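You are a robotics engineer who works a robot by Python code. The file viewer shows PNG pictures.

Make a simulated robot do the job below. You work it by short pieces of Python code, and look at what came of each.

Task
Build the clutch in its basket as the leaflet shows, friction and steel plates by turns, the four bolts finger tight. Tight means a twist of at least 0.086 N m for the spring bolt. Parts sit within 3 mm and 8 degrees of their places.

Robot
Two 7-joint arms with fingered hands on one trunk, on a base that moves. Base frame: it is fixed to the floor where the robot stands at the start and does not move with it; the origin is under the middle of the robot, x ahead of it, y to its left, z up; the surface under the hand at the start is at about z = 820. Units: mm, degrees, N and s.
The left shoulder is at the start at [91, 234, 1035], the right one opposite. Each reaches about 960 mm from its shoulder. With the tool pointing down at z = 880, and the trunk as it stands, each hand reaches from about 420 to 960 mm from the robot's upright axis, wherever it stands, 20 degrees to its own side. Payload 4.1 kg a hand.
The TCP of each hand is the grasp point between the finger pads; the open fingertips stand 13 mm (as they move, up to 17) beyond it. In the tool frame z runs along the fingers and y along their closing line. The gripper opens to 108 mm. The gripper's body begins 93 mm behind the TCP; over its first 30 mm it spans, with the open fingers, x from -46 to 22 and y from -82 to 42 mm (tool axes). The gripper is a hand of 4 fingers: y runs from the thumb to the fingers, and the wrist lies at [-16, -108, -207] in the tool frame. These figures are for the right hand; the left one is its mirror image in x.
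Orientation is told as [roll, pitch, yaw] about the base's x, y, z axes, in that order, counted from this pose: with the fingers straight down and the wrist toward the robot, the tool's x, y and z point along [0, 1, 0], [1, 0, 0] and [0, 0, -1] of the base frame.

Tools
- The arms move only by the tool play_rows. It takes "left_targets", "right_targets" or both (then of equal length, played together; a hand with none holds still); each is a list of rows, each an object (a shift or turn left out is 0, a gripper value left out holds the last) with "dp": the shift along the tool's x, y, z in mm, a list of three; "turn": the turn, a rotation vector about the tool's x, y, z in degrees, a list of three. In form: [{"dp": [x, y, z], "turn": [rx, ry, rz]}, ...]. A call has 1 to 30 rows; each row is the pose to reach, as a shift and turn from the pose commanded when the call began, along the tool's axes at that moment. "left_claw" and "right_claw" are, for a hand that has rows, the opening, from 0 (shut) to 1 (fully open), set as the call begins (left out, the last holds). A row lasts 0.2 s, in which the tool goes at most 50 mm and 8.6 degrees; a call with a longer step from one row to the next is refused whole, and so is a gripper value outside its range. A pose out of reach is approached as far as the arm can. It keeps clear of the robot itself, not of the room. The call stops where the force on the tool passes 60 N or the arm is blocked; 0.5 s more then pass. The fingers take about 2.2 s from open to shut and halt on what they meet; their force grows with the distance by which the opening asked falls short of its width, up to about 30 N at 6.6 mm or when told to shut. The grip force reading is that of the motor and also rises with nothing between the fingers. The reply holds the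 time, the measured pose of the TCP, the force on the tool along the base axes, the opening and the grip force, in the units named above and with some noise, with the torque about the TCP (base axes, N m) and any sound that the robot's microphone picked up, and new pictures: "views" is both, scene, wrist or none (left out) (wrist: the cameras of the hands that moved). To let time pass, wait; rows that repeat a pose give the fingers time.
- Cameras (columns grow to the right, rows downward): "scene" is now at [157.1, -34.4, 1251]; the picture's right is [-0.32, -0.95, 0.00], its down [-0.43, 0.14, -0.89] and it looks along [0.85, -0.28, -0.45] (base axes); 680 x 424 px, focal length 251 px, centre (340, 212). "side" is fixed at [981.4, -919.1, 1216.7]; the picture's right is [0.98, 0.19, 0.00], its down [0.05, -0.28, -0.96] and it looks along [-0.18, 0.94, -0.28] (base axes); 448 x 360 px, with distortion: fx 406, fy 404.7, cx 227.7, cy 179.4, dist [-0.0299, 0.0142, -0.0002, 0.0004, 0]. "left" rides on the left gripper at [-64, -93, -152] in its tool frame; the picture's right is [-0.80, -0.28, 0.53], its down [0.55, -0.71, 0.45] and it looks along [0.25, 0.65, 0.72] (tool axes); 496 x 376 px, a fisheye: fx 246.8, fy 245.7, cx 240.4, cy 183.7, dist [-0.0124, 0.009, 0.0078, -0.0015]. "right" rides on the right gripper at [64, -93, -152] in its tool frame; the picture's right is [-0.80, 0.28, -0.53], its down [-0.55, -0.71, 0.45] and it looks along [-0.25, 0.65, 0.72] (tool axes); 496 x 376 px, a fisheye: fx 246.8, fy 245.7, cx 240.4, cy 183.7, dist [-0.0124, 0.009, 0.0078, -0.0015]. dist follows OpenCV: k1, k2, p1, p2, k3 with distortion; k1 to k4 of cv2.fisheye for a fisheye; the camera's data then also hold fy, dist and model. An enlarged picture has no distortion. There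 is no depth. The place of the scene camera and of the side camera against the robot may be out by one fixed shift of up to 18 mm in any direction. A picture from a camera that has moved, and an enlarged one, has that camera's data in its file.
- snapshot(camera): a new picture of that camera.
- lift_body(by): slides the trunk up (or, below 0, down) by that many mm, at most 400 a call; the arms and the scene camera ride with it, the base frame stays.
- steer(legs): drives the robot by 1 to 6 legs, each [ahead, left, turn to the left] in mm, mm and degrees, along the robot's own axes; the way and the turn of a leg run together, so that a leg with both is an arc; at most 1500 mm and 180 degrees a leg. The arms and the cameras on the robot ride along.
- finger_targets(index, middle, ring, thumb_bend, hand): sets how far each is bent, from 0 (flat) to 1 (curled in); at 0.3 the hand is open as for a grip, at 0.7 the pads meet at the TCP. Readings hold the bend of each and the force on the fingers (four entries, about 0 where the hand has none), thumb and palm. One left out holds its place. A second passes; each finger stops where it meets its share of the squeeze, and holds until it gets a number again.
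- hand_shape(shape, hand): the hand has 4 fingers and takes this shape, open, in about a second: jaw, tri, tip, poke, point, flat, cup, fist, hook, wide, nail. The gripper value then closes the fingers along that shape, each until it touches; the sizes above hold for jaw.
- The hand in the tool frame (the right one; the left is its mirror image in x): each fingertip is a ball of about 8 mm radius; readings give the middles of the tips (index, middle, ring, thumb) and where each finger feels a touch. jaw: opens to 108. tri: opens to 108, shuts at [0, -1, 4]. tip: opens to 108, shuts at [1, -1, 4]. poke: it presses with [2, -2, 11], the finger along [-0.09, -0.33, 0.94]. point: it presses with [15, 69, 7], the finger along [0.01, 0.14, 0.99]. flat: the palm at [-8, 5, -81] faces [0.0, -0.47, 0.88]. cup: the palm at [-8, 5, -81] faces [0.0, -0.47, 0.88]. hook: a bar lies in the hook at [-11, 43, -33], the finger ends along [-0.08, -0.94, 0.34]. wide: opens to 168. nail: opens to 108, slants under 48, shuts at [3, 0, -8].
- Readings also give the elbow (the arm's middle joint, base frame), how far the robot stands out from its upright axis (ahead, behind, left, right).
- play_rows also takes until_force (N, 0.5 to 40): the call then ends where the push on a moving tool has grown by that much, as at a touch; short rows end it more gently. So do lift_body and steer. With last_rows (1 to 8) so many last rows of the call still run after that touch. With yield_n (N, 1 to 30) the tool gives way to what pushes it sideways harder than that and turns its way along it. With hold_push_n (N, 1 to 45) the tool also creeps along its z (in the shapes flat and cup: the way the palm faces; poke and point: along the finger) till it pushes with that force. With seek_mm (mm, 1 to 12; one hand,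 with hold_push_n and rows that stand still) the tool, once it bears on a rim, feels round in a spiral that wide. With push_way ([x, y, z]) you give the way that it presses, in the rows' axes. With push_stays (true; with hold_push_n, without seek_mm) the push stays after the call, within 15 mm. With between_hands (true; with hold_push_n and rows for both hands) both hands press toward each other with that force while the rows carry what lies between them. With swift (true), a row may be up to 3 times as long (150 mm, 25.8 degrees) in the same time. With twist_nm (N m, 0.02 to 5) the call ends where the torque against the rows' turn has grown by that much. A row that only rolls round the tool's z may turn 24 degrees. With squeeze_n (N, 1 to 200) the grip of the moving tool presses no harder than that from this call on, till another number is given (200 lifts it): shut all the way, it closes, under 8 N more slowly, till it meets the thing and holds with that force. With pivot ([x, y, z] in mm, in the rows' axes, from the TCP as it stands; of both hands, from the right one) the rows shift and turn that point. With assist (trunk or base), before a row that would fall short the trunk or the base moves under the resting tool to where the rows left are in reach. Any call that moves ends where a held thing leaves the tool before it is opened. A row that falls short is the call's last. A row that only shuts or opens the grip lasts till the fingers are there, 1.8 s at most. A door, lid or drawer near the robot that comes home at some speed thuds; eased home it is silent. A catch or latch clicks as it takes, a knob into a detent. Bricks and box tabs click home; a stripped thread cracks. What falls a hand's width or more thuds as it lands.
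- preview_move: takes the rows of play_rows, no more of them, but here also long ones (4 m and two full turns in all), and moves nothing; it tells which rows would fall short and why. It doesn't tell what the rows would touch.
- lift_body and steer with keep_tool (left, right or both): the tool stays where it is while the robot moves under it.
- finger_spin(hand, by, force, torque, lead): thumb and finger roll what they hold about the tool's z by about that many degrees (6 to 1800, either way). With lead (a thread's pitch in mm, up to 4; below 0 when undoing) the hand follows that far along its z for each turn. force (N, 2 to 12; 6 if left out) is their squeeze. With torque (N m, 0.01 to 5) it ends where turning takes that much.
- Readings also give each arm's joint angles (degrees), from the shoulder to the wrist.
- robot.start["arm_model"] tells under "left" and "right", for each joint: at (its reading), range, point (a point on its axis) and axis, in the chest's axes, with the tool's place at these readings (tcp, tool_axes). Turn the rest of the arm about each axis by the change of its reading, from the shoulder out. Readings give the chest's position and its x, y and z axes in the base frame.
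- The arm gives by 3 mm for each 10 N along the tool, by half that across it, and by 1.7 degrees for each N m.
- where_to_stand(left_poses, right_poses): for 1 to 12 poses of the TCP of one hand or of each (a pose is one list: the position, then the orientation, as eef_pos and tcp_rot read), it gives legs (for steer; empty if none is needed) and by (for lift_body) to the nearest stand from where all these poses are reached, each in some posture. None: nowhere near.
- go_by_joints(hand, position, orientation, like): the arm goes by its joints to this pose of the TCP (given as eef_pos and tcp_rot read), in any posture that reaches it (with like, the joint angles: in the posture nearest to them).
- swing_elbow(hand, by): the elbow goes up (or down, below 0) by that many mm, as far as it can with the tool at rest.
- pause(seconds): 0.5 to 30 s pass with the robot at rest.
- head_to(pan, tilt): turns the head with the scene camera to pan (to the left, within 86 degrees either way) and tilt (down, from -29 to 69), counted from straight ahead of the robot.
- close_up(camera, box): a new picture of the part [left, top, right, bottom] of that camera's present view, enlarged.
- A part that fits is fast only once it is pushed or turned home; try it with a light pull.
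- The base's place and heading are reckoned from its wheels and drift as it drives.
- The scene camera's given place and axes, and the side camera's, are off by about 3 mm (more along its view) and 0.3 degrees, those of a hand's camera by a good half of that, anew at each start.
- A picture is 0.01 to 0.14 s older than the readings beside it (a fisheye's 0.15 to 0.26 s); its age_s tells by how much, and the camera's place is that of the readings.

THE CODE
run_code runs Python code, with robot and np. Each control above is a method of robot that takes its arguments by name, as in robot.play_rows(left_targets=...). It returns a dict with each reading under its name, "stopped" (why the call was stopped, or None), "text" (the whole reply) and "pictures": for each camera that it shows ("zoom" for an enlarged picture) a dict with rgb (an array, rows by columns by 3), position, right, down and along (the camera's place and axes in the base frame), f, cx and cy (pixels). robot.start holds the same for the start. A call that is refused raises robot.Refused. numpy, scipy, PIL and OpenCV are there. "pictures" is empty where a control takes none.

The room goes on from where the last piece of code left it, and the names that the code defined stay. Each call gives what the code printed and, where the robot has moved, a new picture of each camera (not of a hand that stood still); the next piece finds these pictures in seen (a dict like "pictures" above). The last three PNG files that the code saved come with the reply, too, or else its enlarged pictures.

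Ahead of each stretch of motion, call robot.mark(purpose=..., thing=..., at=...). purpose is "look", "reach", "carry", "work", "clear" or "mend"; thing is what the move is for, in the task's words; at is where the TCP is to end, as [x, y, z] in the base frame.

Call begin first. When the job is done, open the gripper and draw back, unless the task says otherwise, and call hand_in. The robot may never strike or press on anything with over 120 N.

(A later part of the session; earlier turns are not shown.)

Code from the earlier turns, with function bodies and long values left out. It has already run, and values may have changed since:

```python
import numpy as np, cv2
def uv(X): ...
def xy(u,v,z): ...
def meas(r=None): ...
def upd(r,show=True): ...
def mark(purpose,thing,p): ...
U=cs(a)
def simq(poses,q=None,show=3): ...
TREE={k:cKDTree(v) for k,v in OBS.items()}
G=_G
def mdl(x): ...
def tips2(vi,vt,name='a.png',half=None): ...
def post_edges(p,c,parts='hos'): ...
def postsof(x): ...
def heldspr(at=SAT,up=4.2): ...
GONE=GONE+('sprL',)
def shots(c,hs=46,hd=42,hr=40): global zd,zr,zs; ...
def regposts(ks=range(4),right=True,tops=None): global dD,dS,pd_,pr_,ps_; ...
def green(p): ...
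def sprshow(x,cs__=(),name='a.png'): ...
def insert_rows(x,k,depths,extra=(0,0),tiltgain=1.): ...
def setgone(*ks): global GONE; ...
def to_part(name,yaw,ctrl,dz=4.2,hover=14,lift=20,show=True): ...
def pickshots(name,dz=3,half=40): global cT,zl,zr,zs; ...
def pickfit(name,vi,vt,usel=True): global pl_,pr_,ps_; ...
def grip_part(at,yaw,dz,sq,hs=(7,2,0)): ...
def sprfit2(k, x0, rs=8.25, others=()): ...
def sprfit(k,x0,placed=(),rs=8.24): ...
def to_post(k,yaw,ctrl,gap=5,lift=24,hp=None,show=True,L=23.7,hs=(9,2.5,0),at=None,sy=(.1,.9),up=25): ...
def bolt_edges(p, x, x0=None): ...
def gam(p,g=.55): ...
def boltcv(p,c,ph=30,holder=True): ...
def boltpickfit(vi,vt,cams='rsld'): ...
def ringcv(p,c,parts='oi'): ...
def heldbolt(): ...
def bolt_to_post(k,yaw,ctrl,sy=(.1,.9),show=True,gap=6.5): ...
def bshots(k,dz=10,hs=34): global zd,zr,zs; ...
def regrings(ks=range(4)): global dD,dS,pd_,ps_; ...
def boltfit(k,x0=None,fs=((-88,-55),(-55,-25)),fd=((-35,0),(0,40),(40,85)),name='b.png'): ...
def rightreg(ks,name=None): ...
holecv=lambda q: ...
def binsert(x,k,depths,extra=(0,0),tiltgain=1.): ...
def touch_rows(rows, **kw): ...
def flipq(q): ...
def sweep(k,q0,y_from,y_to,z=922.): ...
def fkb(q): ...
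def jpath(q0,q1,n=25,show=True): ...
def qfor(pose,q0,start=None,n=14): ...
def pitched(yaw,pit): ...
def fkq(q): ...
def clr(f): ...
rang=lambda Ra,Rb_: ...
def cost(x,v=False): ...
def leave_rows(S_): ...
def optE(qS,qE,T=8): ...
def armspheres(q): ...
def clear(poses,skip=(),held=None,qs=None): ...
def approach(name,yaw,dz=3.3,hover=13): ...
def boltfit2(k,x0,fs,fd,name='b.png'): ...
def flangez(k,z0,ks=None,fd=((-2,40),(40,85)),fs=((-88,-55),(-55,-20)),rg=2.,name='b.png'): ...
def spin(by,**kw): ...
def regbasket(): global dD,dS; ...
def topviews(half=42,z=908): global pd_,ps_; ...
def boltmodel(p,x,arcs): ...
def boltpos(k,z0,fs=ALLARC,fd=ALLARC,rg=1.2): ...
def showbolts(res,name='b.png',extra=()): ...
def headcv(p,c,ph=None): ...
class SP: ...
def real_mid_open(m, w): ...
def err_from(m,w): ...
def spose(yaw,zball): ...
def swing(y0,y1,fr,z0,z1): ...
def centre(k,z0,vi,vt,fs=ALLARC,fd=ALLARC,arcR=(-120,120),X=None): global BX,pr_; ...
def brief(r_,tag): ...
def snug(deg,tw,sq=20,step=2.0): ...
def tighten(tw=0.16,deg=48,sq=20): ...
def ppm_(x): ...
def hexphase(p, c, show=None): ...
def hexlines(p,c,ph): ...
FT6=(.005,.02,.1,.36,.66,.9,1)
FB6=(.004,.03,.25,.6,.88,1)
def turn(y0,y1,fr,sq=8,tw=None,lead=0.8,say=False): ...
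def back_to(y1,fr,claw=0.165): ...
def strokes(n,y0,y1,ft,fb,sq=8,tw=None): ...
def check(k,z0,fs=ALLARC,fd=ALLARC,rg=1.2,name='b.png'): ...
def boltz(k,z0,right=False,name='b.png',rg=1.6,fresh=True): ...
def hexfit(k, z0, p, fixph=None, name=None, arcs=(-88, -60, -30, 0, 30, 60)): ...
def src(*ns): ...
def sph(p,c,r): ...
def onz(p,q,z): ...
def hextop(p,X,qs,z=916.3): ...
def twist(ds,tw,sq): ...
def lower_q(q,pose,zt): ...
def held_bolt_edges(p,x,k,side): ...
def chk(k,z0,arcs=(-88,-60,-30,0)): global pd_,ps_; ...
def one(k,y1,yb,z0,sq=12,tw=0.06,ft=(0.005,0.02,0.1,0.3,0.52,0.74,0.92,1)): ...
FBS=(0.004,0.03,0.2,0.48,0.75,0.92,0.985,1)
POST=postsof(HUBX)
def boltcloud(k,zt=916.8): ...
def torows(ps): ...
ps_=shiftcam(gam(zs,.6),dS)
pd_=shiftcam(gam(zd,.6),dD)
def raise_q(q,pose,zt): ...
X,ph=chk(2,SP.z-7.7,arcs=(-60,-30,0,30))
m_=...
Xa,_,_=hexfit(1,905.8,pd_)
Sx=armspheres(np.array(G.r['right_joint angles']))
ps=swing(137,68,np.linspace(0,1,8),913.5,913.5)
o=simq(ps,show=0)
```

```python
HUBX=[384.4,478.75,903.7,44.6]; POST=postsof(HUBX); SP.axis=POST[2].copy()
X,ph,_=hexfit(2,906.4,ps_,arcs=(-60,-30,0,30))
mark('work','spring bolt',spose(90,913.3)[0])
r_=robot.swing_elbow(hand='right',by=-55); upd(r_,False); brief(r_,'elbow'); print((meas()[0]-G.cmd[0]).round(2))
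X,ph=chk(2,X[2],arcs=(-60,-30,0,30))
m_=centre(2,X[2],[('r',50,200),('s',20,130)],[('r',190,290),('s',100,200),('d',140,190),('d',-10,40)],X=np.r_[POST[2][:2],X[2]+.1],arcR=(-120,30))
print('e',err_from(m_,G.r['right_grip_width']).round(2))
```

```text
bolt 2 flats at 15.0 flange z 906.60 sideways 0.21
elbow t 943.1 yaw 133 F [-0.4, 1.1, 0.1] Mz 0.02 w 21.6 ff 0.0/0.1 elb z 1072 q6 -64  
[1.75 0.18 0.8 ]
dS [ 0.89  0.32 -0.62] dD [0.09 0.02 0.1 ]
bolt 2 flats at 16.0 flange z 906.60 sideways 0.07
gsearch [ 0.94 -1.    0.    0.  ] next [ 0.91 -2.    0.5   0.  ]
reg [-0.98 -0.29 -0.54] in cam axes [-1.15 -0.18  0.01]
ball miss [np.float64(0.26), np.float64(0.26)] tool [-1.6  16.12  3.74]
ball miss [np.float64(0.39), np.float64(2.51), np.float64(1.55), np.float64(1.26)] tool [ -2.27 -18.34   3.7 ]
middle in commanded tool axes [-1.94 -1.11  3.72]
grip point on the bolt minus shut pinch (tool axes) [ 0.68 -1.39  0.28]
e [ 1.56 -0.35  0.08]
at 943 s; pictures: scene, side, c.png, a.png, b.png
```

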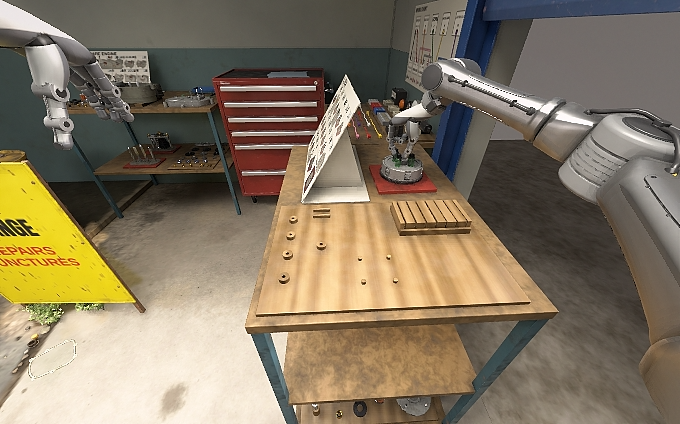

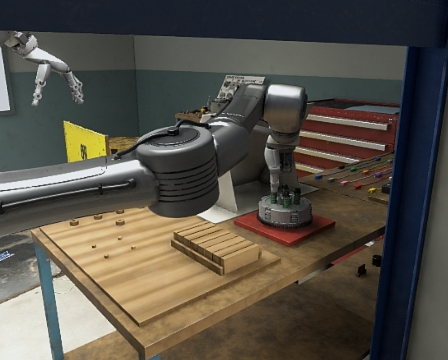

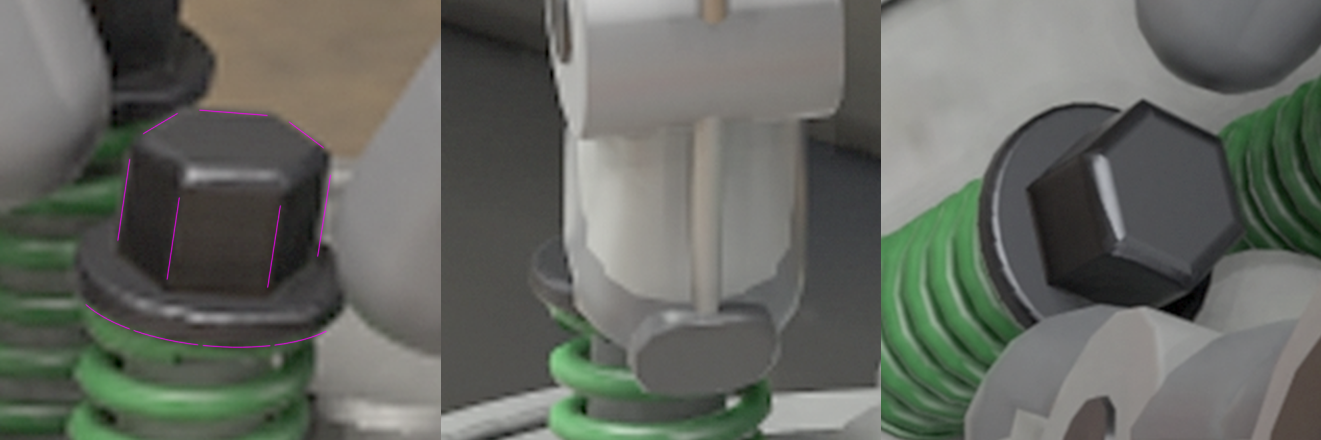

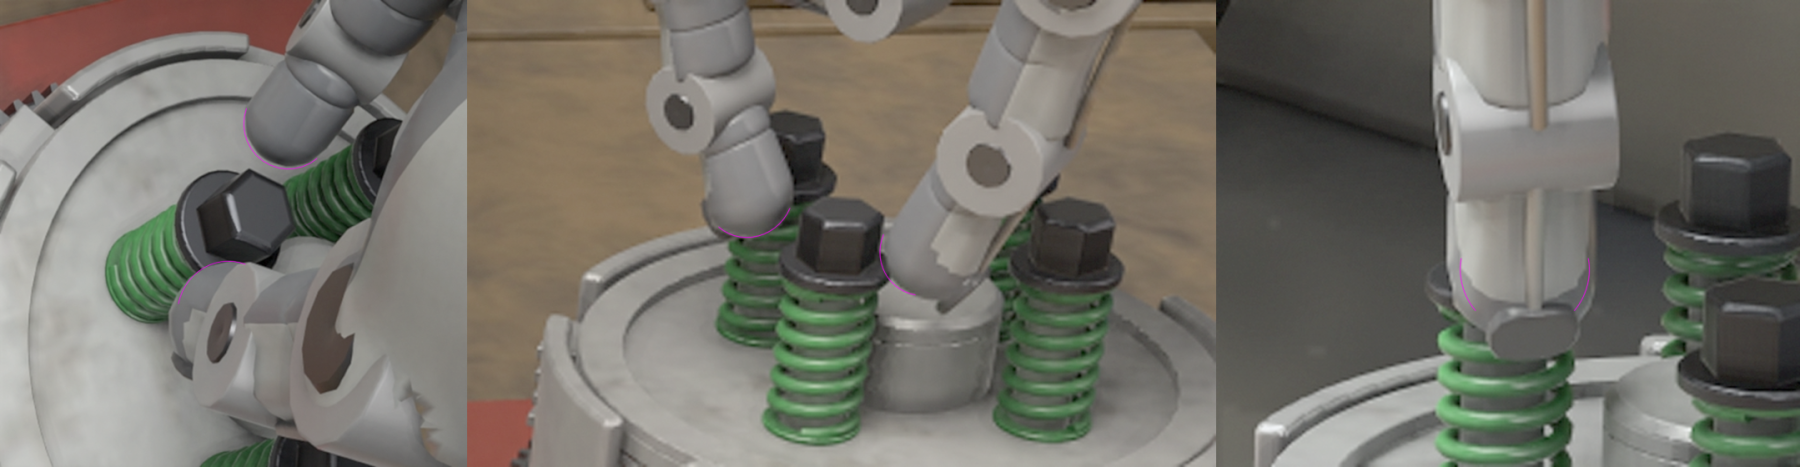

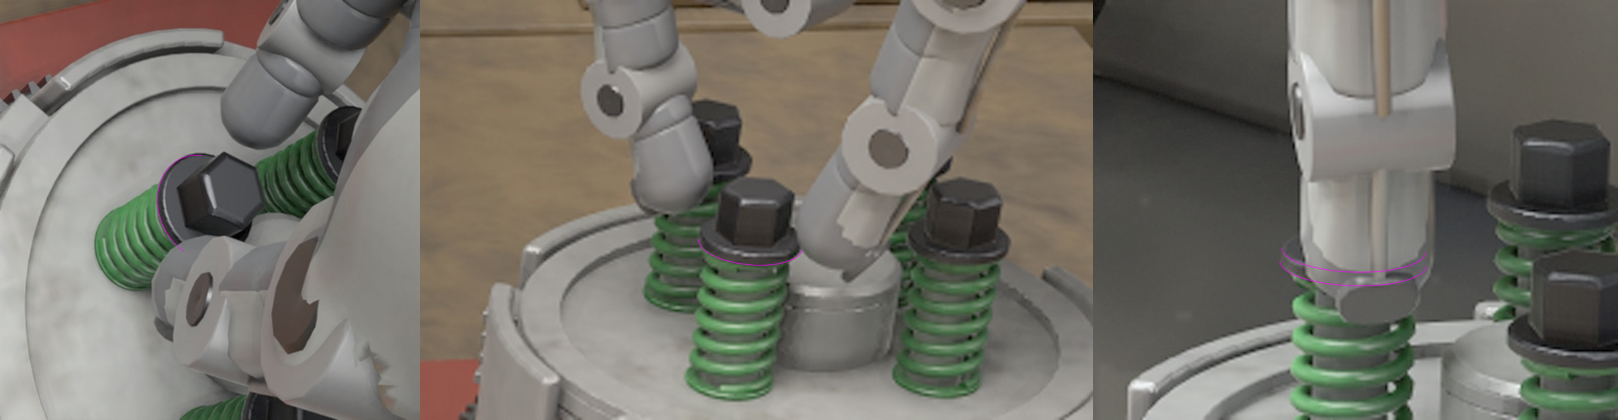

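```python
SP.z=914.25; SP.e={71:(1.8,-1.1,0.3),133:(1.5,-0.5,0.05)}
r_=strokes(4,134,71,FT6,FB6,sq=10,tw=0.06)
X,ph=chk(2,906.0,arcs=(-60,-30,0,30)); print((meas()[0]-G.cmd[0]).round(2)); hexfit(3,905.7,ps_)
topviews(40,910); x3,_=boltpos(3,905.8,rg=1.8); Xa,_,_=hexfit(1,905.8,pd_); print(uv(POST[3]))
```

```text
strokes 4 t 957.4 turned 1956 
 mean F [-0.7 -0.4  0.3] Mz [0.04 0.   0.04 0.01] 
 w [8.8 9.6 5.4 8.1] touch mid [ 1.4 -0.2  3.9] elbow z 1095.1 chest z 1012.6 reading-cmd [ 1.5 -0.2  0.9] [ 1.1 -0.   1.2]
dS [ 0.72  0.33 -0.81] dD [0.05 0.02 0.1 ]
bolt 2 flats at 17.0 flange z 906.10 sideways 0.42
[ 1.24 -0.62  1.39]
bolt 3 flats at 58.0 flange z 905.80 sideways -0.14
bolt 3 [404.11 459.25 905.55] radius 27.83 phase 45.67, over the spring top -0.25
bolt 1 flats at 51.0 flange z 905.70 sideways 0.21
[404.06 458.81 903.7 ]
at 957 s; pictures: scene, side, a.png, c.png
```

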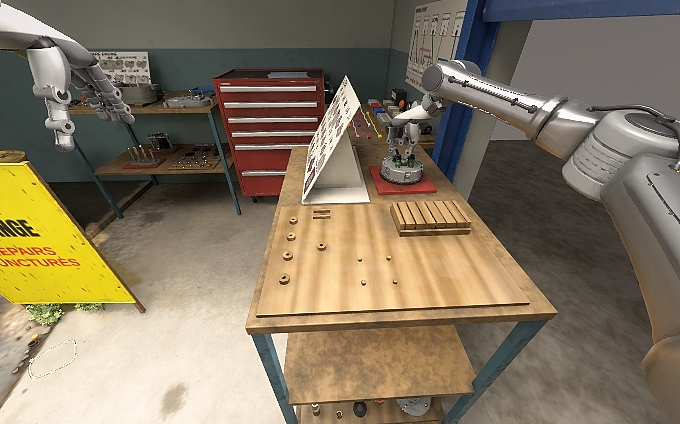

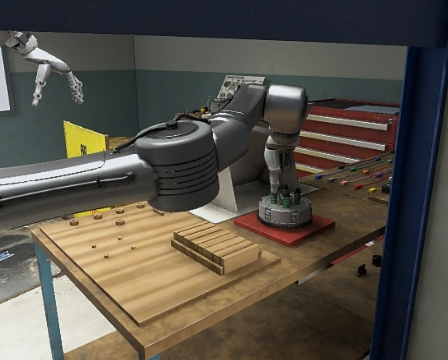

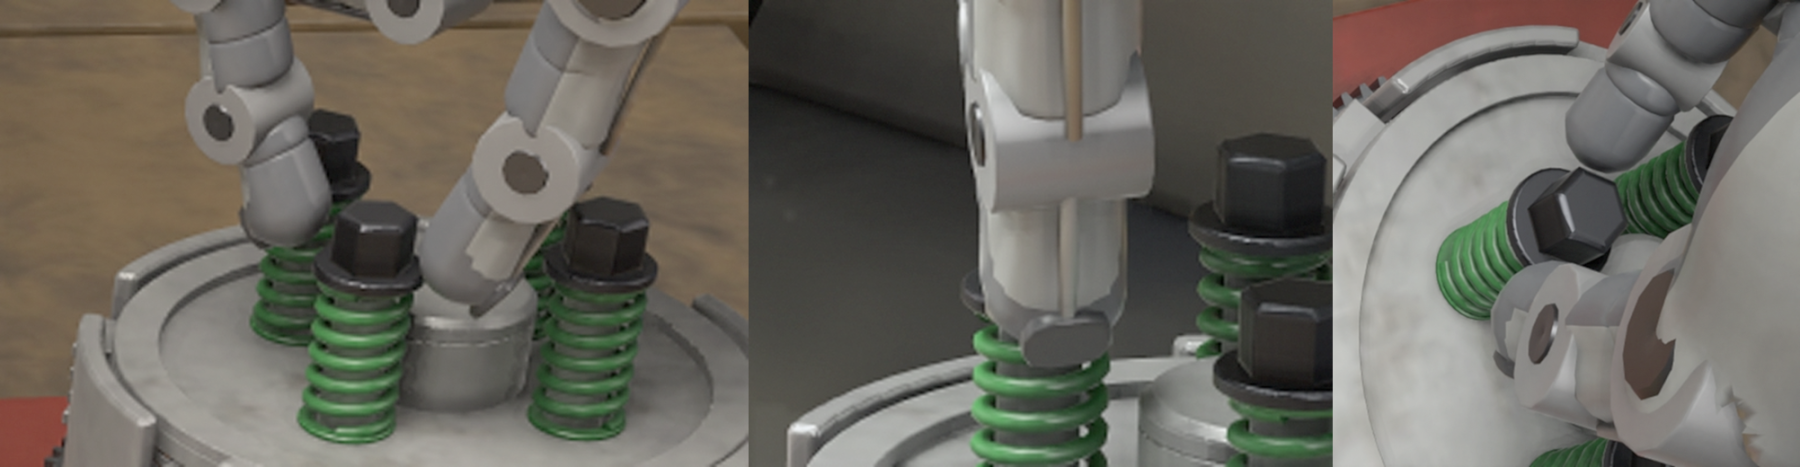

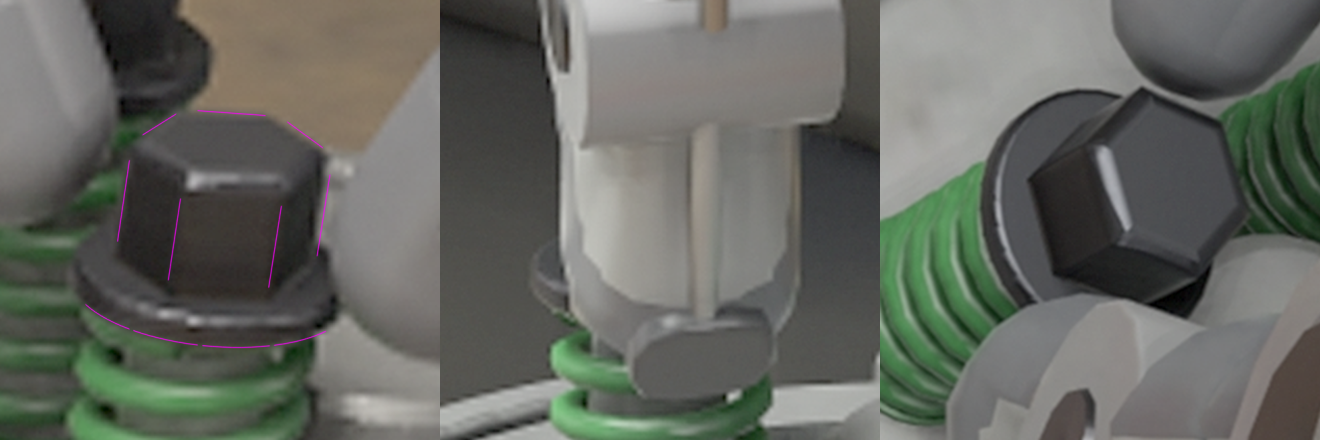

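```python
SP.z=913.6; SP.axis=POST[2]+0.25*U
for i in range(3):
    n_=SP.y-71; r_=twist(np.r_[.1,.3,.8,np.linspace(4.5,n_-3.5,11),n_],0.06,24); SP.z-=.13; G.cmd=(G.cmd[0],G.cmd[1])
    if r_['stopped'] or np.linalg.norm(r_['right_contact_force'])>4.5 or r_['right_moment'][2]>.08 or r_['right_finger forces'][0]<10: break
    r_=back_to(137,FBS); brief(r_,'back')
X,ph=chk(2,905.8,arcs=(-60,-30,0,30)); print((meas()[0]-G.cmd[0]).round(2))
```

```text
!! off 3.5
twist t 961.0 yaw 75 F [1.0, 1.0, -0.1] Mz 0.08 w 3.4 ff 24.8/21.7 elb z 1100 q6 -71 stopped in row 15 (right hand): the torque grew by the amount asked; the commanded pose is now the measured one 
turned 58.9 M [0.01, -0.07, 0.08] F tool [0.2 1.4 0.1] off tool [-0.1  2.2 -2.7] [[1.5, 5.7, 4.5], None, None, [1.7, -6.7, 2.7]]
dS [ 0.87  0.25 -0.77] dD [0.09 0.01 0.07]
bolt 2 flats at 3.0 flange z 906.40 sideways -1.40
[1.75 1.26 2.68]
at 961 s; pictures: scene, right, side, a.png, c.png
```

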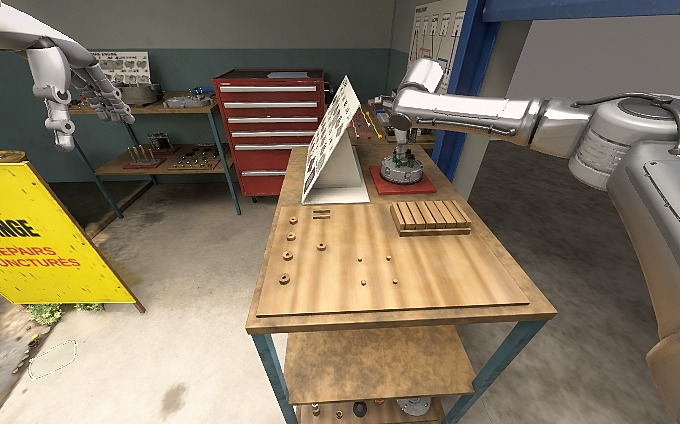

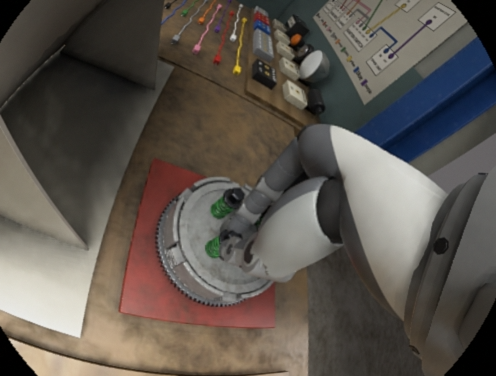

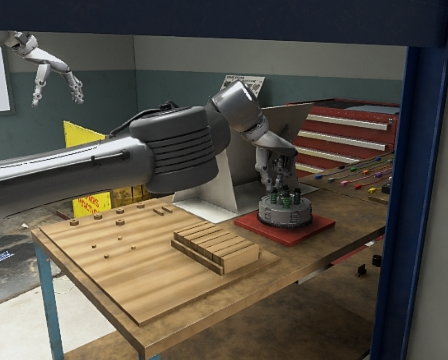

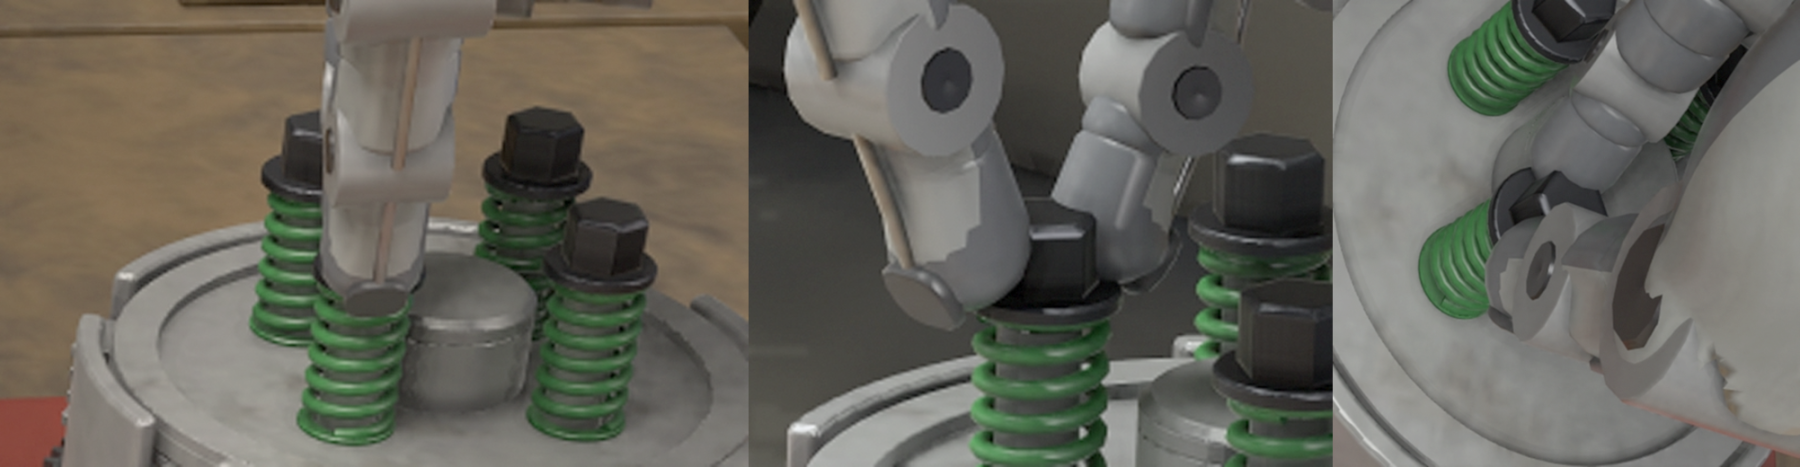

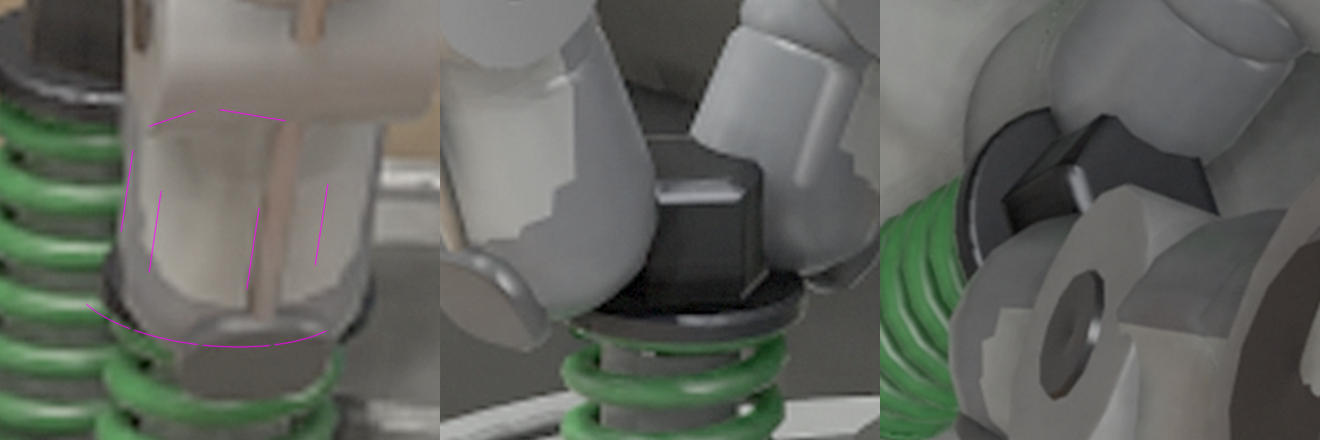

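```python
Xd,phd,imd=hexfit(2,905.8,pd_,arcs=(-30,0,30,60))
for seq in ((90,101,120,140,150,155,160,165),(66,62,59,56,53)):
    ps=[spose(y,913.3) for y in seq]; o=simq(ps,show=0)
    for y,p,x in zip(seq,ps,o): print(y,x[0].round(),x[1].round(),round(x[3],2),{k:float(v[0]) for k,v in clear([p],qs=[x[0]],skip=('post2','basket','boss','post0')+GONE).items()})
```

```text
bolt 2 flats at 30.0 flange z 905.60 sideways 0.00
90 [ 89.  58. -80.  81.  72. -63.  53.] [ 555.   57. 1097.] 0.0 {('hand', 'post1'): 8.5, ('hand', 'post3'): 23.5}
101 [ 88.  59. -78.  79.  78. -59.  39.] [ 560.   54. 1095.] 0.0 {('hand', 'post1'): 10.0, ('hand', 'post3'): 21.8}
120 [ 87.  58. -74.  73.  92. -57.  10.] [ 558.   57. 1090.] 0.0 {('hand', 'post1'): 14.7, ('hand', 'post3'): 18.8}
140 [ 86.  53. -67.  59. 106. -65. -22.] [ 534.   71. 1082.] 0.0 {('hand', 'post1'): 18.2, ('hand', 'post3'): 14.1}
150 [ 87.  49. -64.  49. 111. -72. -38.] [ 510.   82. 1080.] 0.0 {('hand', 'post1'): 20.0, ('hand', 'post3'): 12.4}
155 [ 88.  46. -62.  43. 112. -77. -46.] [ 492.   89. 1081.] 0.0 {('hand', 'post1'): 21.0, ('hand', 'post3'): 11.8}
160 [ 90.  42. -60.  33. 113. -82. -55.] [ 464.   97. 1084.] 0.0 {('hand', 'post1'): 22.0, ('hand', 'post3'): 11.2}
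165 [ 89.  35. -38.  22.  93. -91. -63.] [ 426.  105. 1079.] 3.61 {('hand', 'post1'): 22.9, ('hand', 'post3'): 10.9}
66 [ 91.  53. -83.  79.  66. -76.  78.] [ 527.   71. 1101.] 0.0 {('hand', 'leaflet'): 14.7, ('hand', 'post1'): 8.6, ('hand', 'post3'): 20.9}
62 [ 91.  52. -83.  78.  65. -79.  81.] [ 521.   74. 1101.] 0.0 {('hand', 'leaflet'): 10.7, ('hand', 'post1'): 9.2, ('hand', 'post3'): 20.1, ('arm', 'leaflet'): 30.7}
59 [ 92.  52. -83.  77.  65. -80.  84.] [ 516.   76. 1101.] 0.0 {('hand', 'leaflet'): 8.3, ('hand', 'post1'): 9.7, ('hand', 'post3'): 19.6, ('arm', 'leaflet'): 25.2}
56 [ 92.  51. -84.  77.  65. -82.  86.] [ 510.   78. 1101.] 0.0 {('hand', 'leaflet'): 5.7, ('hand', 'post1'): 10.2, ('hand', 'post3'): 19.0, ('arm', 'leaflet'): 19.7}
53 [ 92.  50. -84.  76.  65. -84.  89.] [ 505.   80. 1101.] 0.0 {('hand', 'leaflet'): 3.5, ('hand', 'post1'): 10.8, ('hand', 'post3'): 18.5, ('arm', 'leaflet'): 14.0}
at 961 s; pictures: none, as the robot has not moved
```

```python
e0=np.array([np.interp(SP.y,[71,133],[SP.e[71][i],SP.e[133][i]]) for i in range(3)]); SP.z=913.3
G.cmd=spose(SP.y,SP.z)
SP.e={75:tuple(e0),100:(1.9,-0.2,0.9),133:(1.7,0.2,0.8),160:(1.6,0.3,0.7)}
r_=back_to(159,(0.003,0.02,0.14,0.36,0.59,0.79,0.93,0.988,1),claw=0.195); brief(r_,'back'); print((meas()[0]-G.cmd[0]).round(2))
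topviews(40,910); regbasket(); topviews(40,910); x3,_=boltpos(3,905.8,fs=((-88,-50),(-50,0),(0,50)),fd=((0,50),(50,88)),rg=1.8); x0_,_=boltpos(0,905.8,fs=((-88,-50),(-50,0)),rg=1.8); print(uv(POST[3]),uv(POST[0]))
X,ph=chk(2,905.7,arcs=(-60,-30,0,30)); hexfit(2,905.8,pd_,arcs=(-88,-60))
m_=centre(2,905.8,[('r',50,200),('s',20,130),('d',110,200)],[('r',190,290),('s',100,200),('d',130,190)],X=np.r_[X[:2],905.8],arcR=(-120,30))
print('e',err_from(m_,G.r['right_grip_width']).round(2))
```

```text
back t 963.9 yaw 159 F [-0.1, -0.5, -0.3] Mz 0.01 w 21.1 ff 0.0/0.0 elb z 1078 q6 -80  
[1.45 1.09 1.8 ]
dS [ 0.81  0.41 -0.94] dD [0.07 0.03 0.11]
bolt 3 [404.7  458.71 906.94] radius 28.63 phase 45.72, over the spring top 1.14
bolt 0 [406.15 496.41 906.69] radius 28.20 phase 38.90, over the spring top 0.89
[404.06 458.81 903.7 ] [404.34 498.41 903.7 ]
dS [ 0.79  0.4  -0.92] dD [0.07 0.03 0.11]
bolt 2 flats at 26.0 flange z 905.80 sideways 0.56
bolt 2 flats at 46.0 flange z 906.00 sideways -0.21
gsearch [ 0.95  0.75 -1.25  2.  ] next [ 0.93  1.25 -2.25 -2.  ]
reg [-0.99  2.29 -0.43] in cam axes [ 0.75 -1.33  2.02]
ball miss [np.float64(0.79), np.float64(0.69), np.float64(0.44)] tool [-0.63 17.43  3.29]
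ball miss [np.float64(0.78), np.float64(0.57), np.float64(0.57)] tool [ -0.86 -19.66   2.33]
middle in commanded tool axes [-0.74 -1.12  2.81]
grip point on the bolt minus shut pinch (tool axes) [-1.12 -0.41  0.29]
e [ 0.56 -0.26  0.99]
at 964 s; pictures: scene, right, side, c.png, a.png, b.png
```

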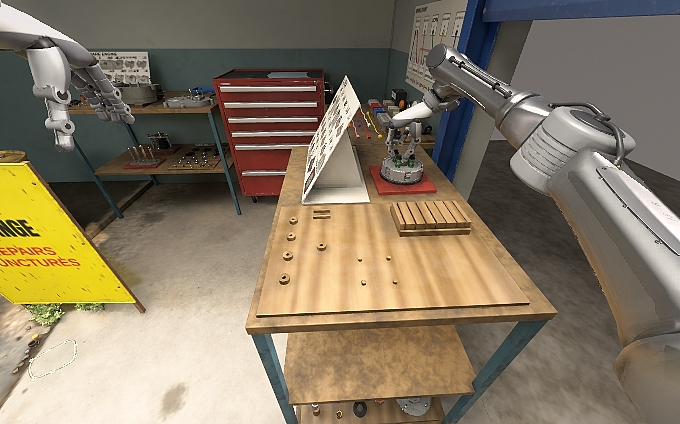

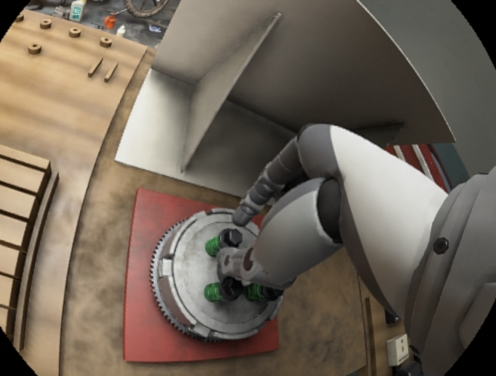

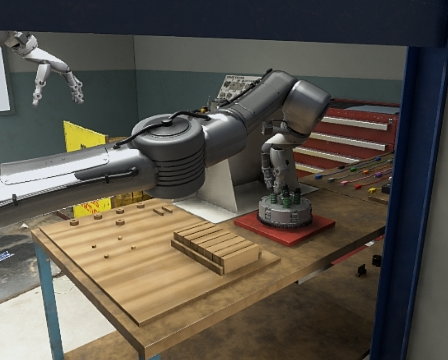

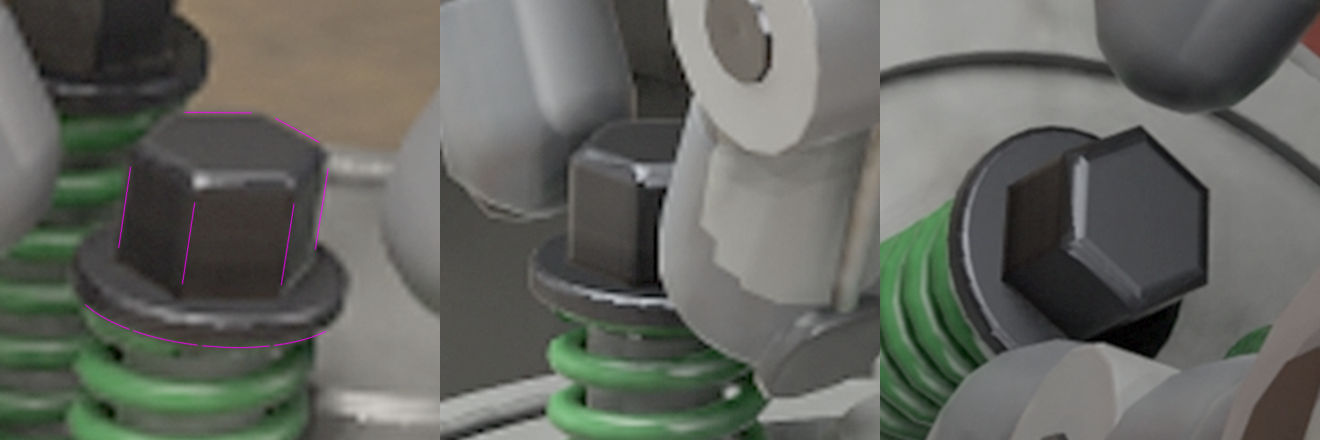

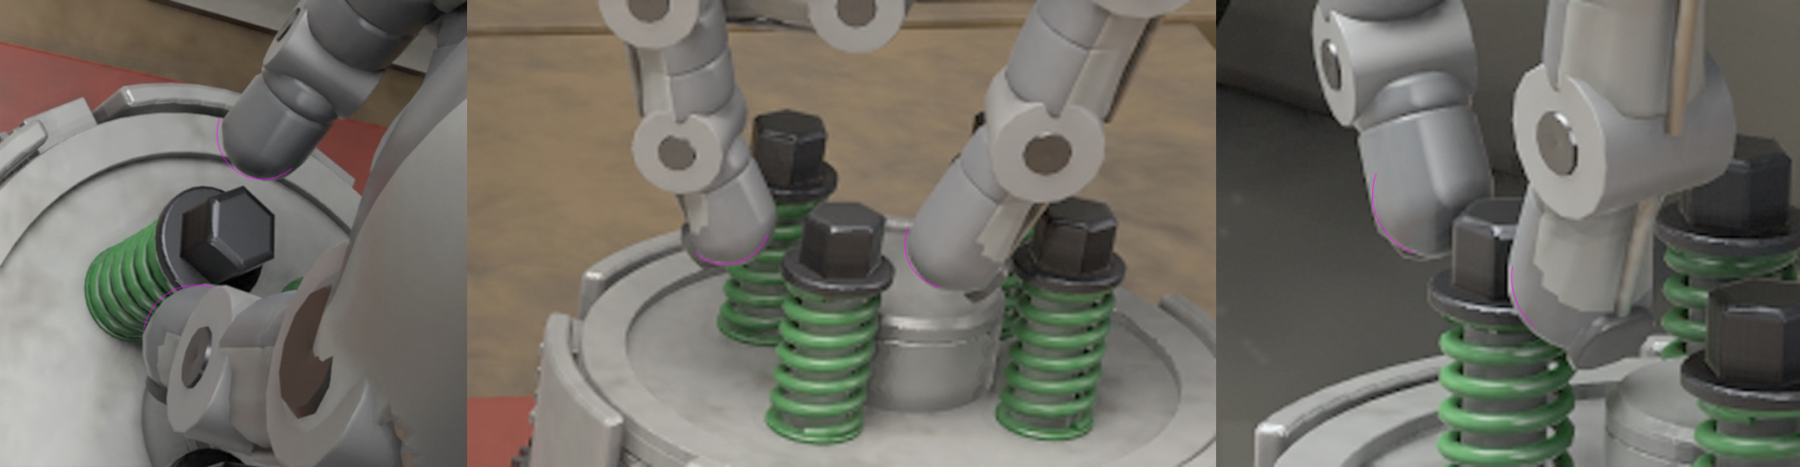

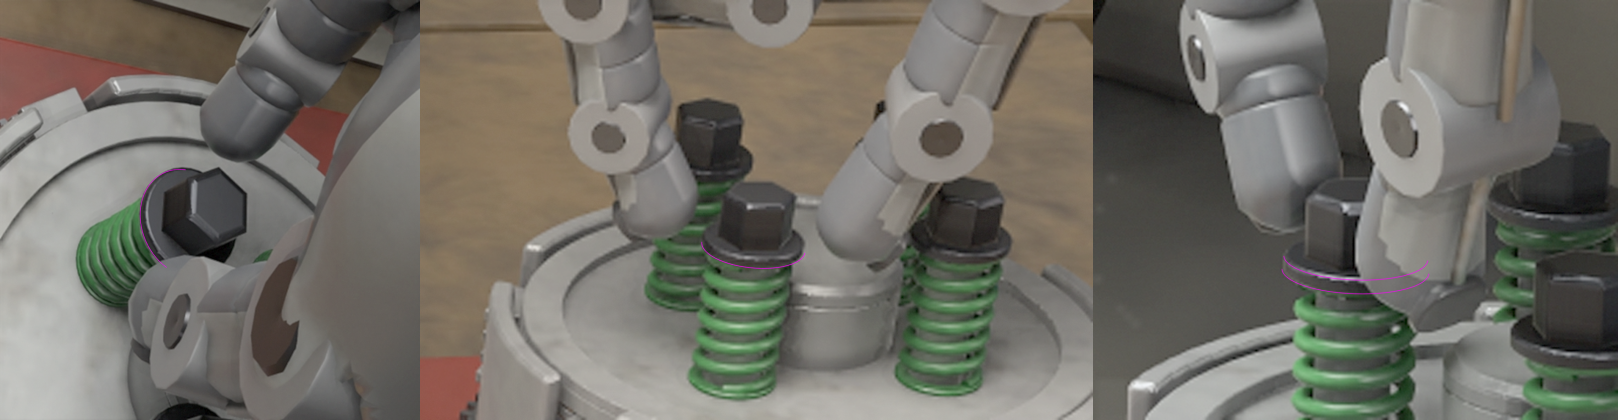

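```python
x2,_=boltpos(2,905.8,fd=((-88,-60),(-60,-25)),rg=1.3); X2=xy(*x2); print(uv(POST[2]))
m_=centre(2,905.8,[('r',50,200),('s',20,130),('d',130,200)],[('r',190,290),('s',100,200),('d',130,190)],X=X2,arcR=(-120,30),fd=((-88,-60),(-60,-25)))
print('e',err_from(m_,G.r['right_grip_width']).round(2))
```

```text
bolt 2 [364.84 459.34 905.76] radius 27.38 phase 45.01, over the spring top -0.04
[364.46 459.09 903.7 ]
gsearch [ 0.95  1.25 -1.25  2.  ] next [ 0.92  1.5  -2.5  -2.  ]
reg [-0.86  2.54 -0.21] in cam axes [ 1.1  -1.41  2.02]
ball miss [np.float64(1.01), np.float64(0.76), np.float64(0.56)] tool [-0.93 17.62  3.56]
ball miss [np.float64(1.0), np.float64(0.72), np.float64(0.74)] tool [ -1.11 -19.52   2.36]
middle in commanded tool axes [-1.02 -0.95  2.96]
grip point on the bolt minus shut pinch (tool axes) [-1.18 -0.28  0.18]
e [0.71 0.03 0.84]
at 964 s; pictures: a.png, b.png
```

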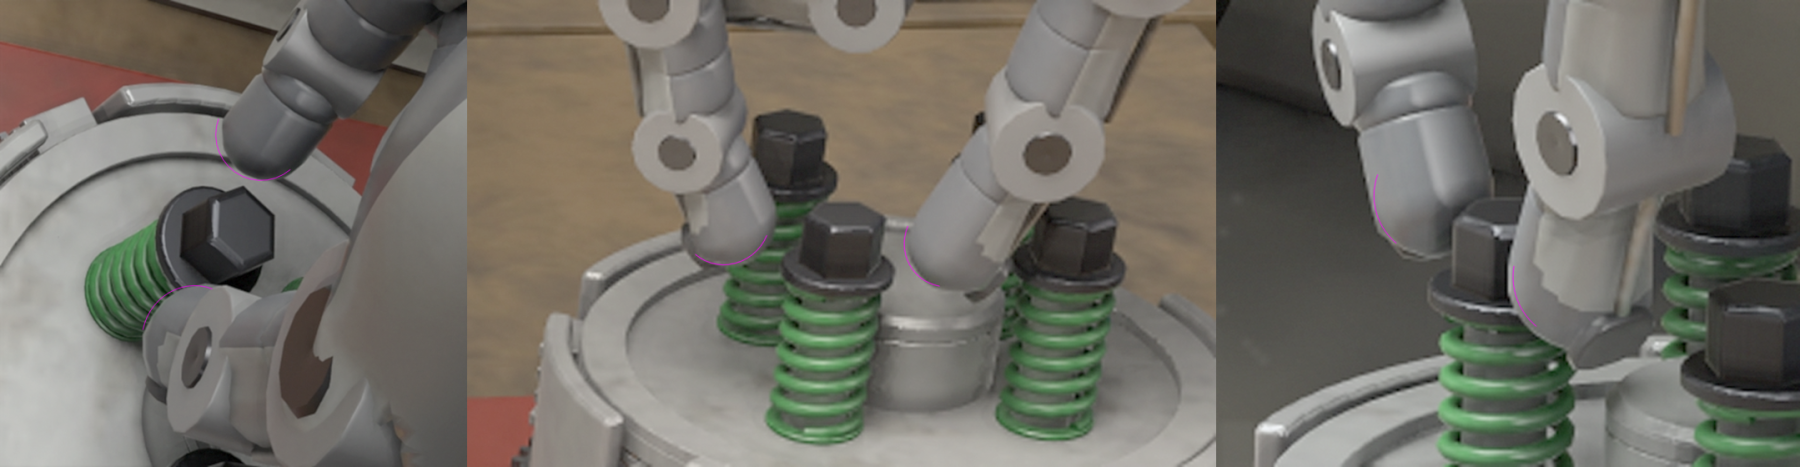

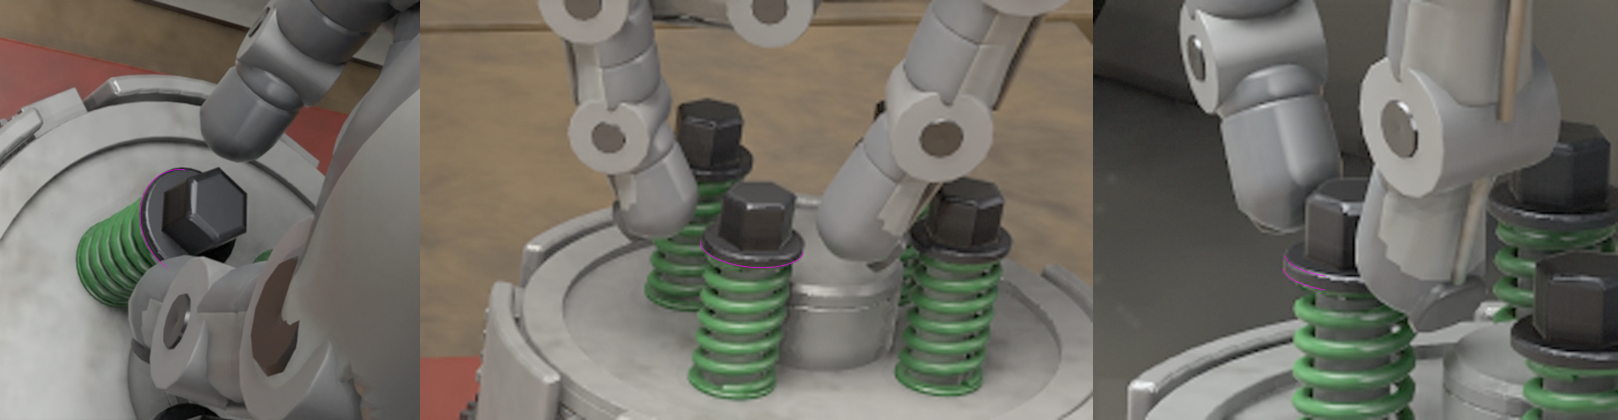

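```python
SP.axis=X2.copy(); SP.e={105:(1.3,0.1,0.8),159:(0.7,0.0,0.85)}
mark('work','spring bolt',spose(110,SP.z)[0])
r_=twist((.05,.2,.7,4,10,16,22,28,33.5,38.5,43,47,50.5,53),0.125,29)
X,ph=chk(2,905.7,arcs=(-60,-30,0,30))
```

```text
!! off 1.4
twist t 967.2 yaw 119 F [1.0, 1.4, -0.1] Mz 0.09 w 6.5 ff 30.4/25.9 elb z 1094 q6 -56 stopped in row 11 (right hand): the torque grew by the amount asked; the commanded pose is now the measured one 
turned 39.7 M [0.03, 0.03, 0.09] F tool [-0.8  1.5  0.1] off tool [-0.1  0.  -1.4] [[1.0, 6.4, 4.7], None, None, [0.4, -6.4, 2.4]]
dS [ 0.82  0.37 -0.61] dD [0.09 0.02 0.11]
bolt 2 flats at 43.0 flange z 905.80 sideways 0.49
at 967 s; pictures: scene, right, side, a.png, c.png
```

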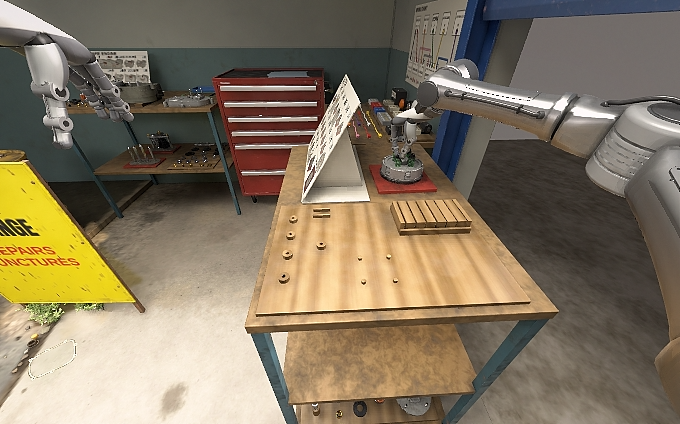

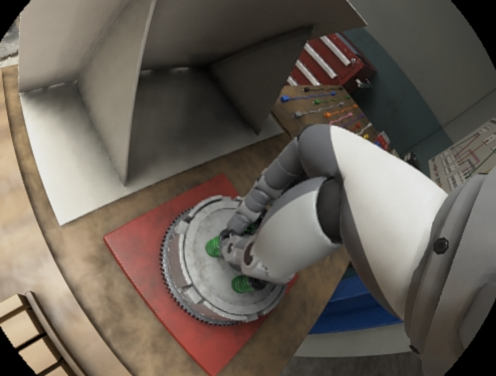

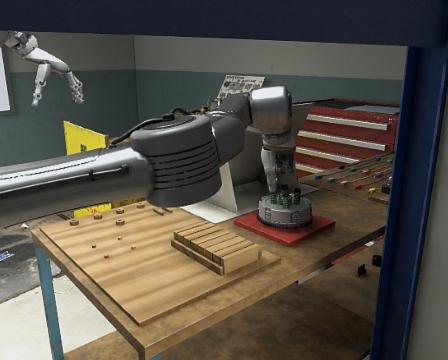

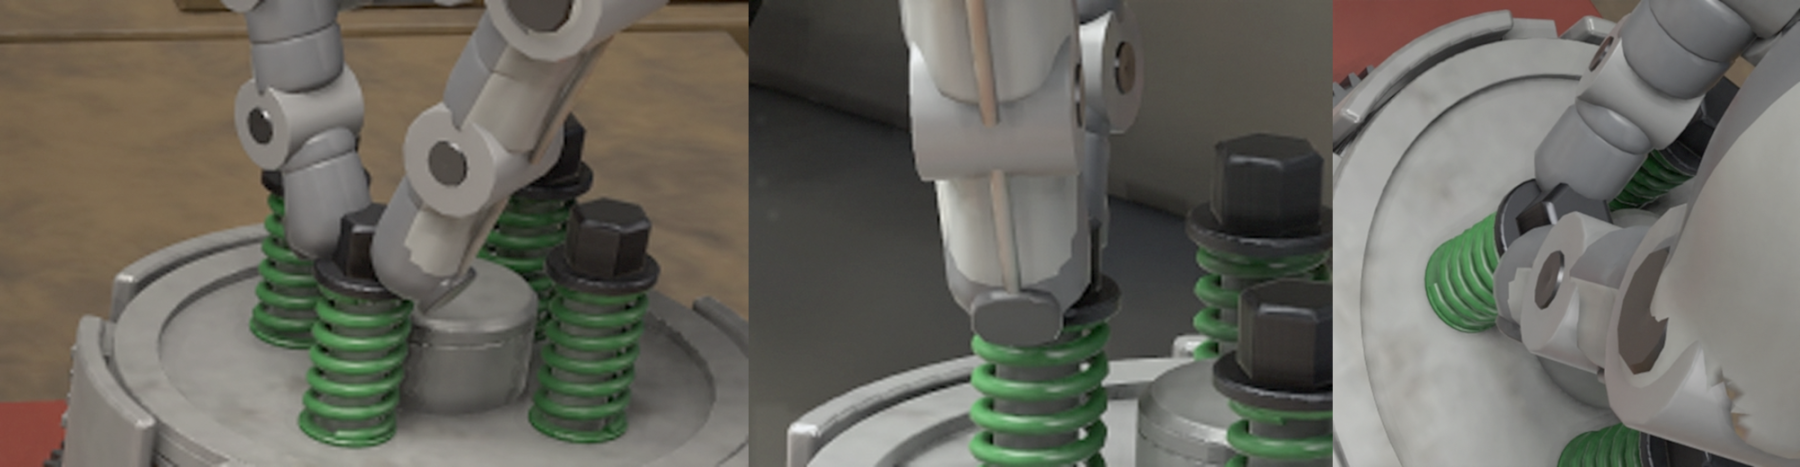

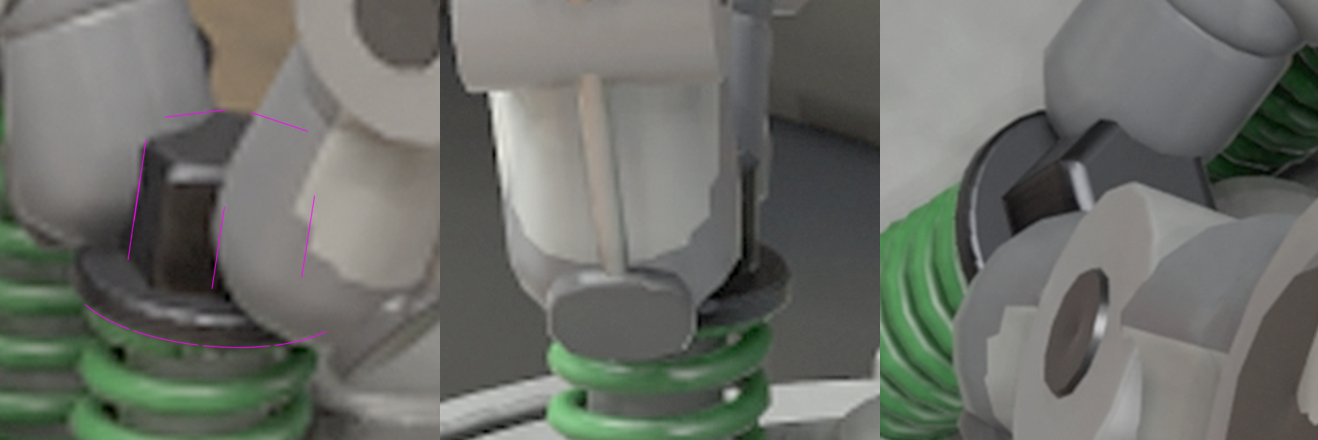

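```python
r_=twist((2.5,6.5,10,12.3,13),0.055,29)
X,ph=chk(2,905.7,arcs=(-60,-30,0,30))
```

```text
!! off 2.9
twist t 968.9 yaw 107 F [2.2, 3.6, -0.2] Mz 0.10 w 6.0 ff 29.7/25.2 elb z 1096 q6 -56 stopped in row 5 (right hand): the torque grew by the amount asked; the commanded pose is now the measured one 
turned 12.1 M [0.05, -0.01, 0.1] F tool [-0.9  4.1  0.2] off tool [ 0.4  1.9 -2.1] [[1.0, 5.6, 4.9], None, None, [0.9, -6.9, 2.4]]
dS [ 0.89  0.28 -0.63] dD [0.09 0.03 0.11]
bolt 2 flats at 21.0 flange z 905.80 sideways 0.00
at 969 s; pictures: scene, right, side, a.png, c.png
```

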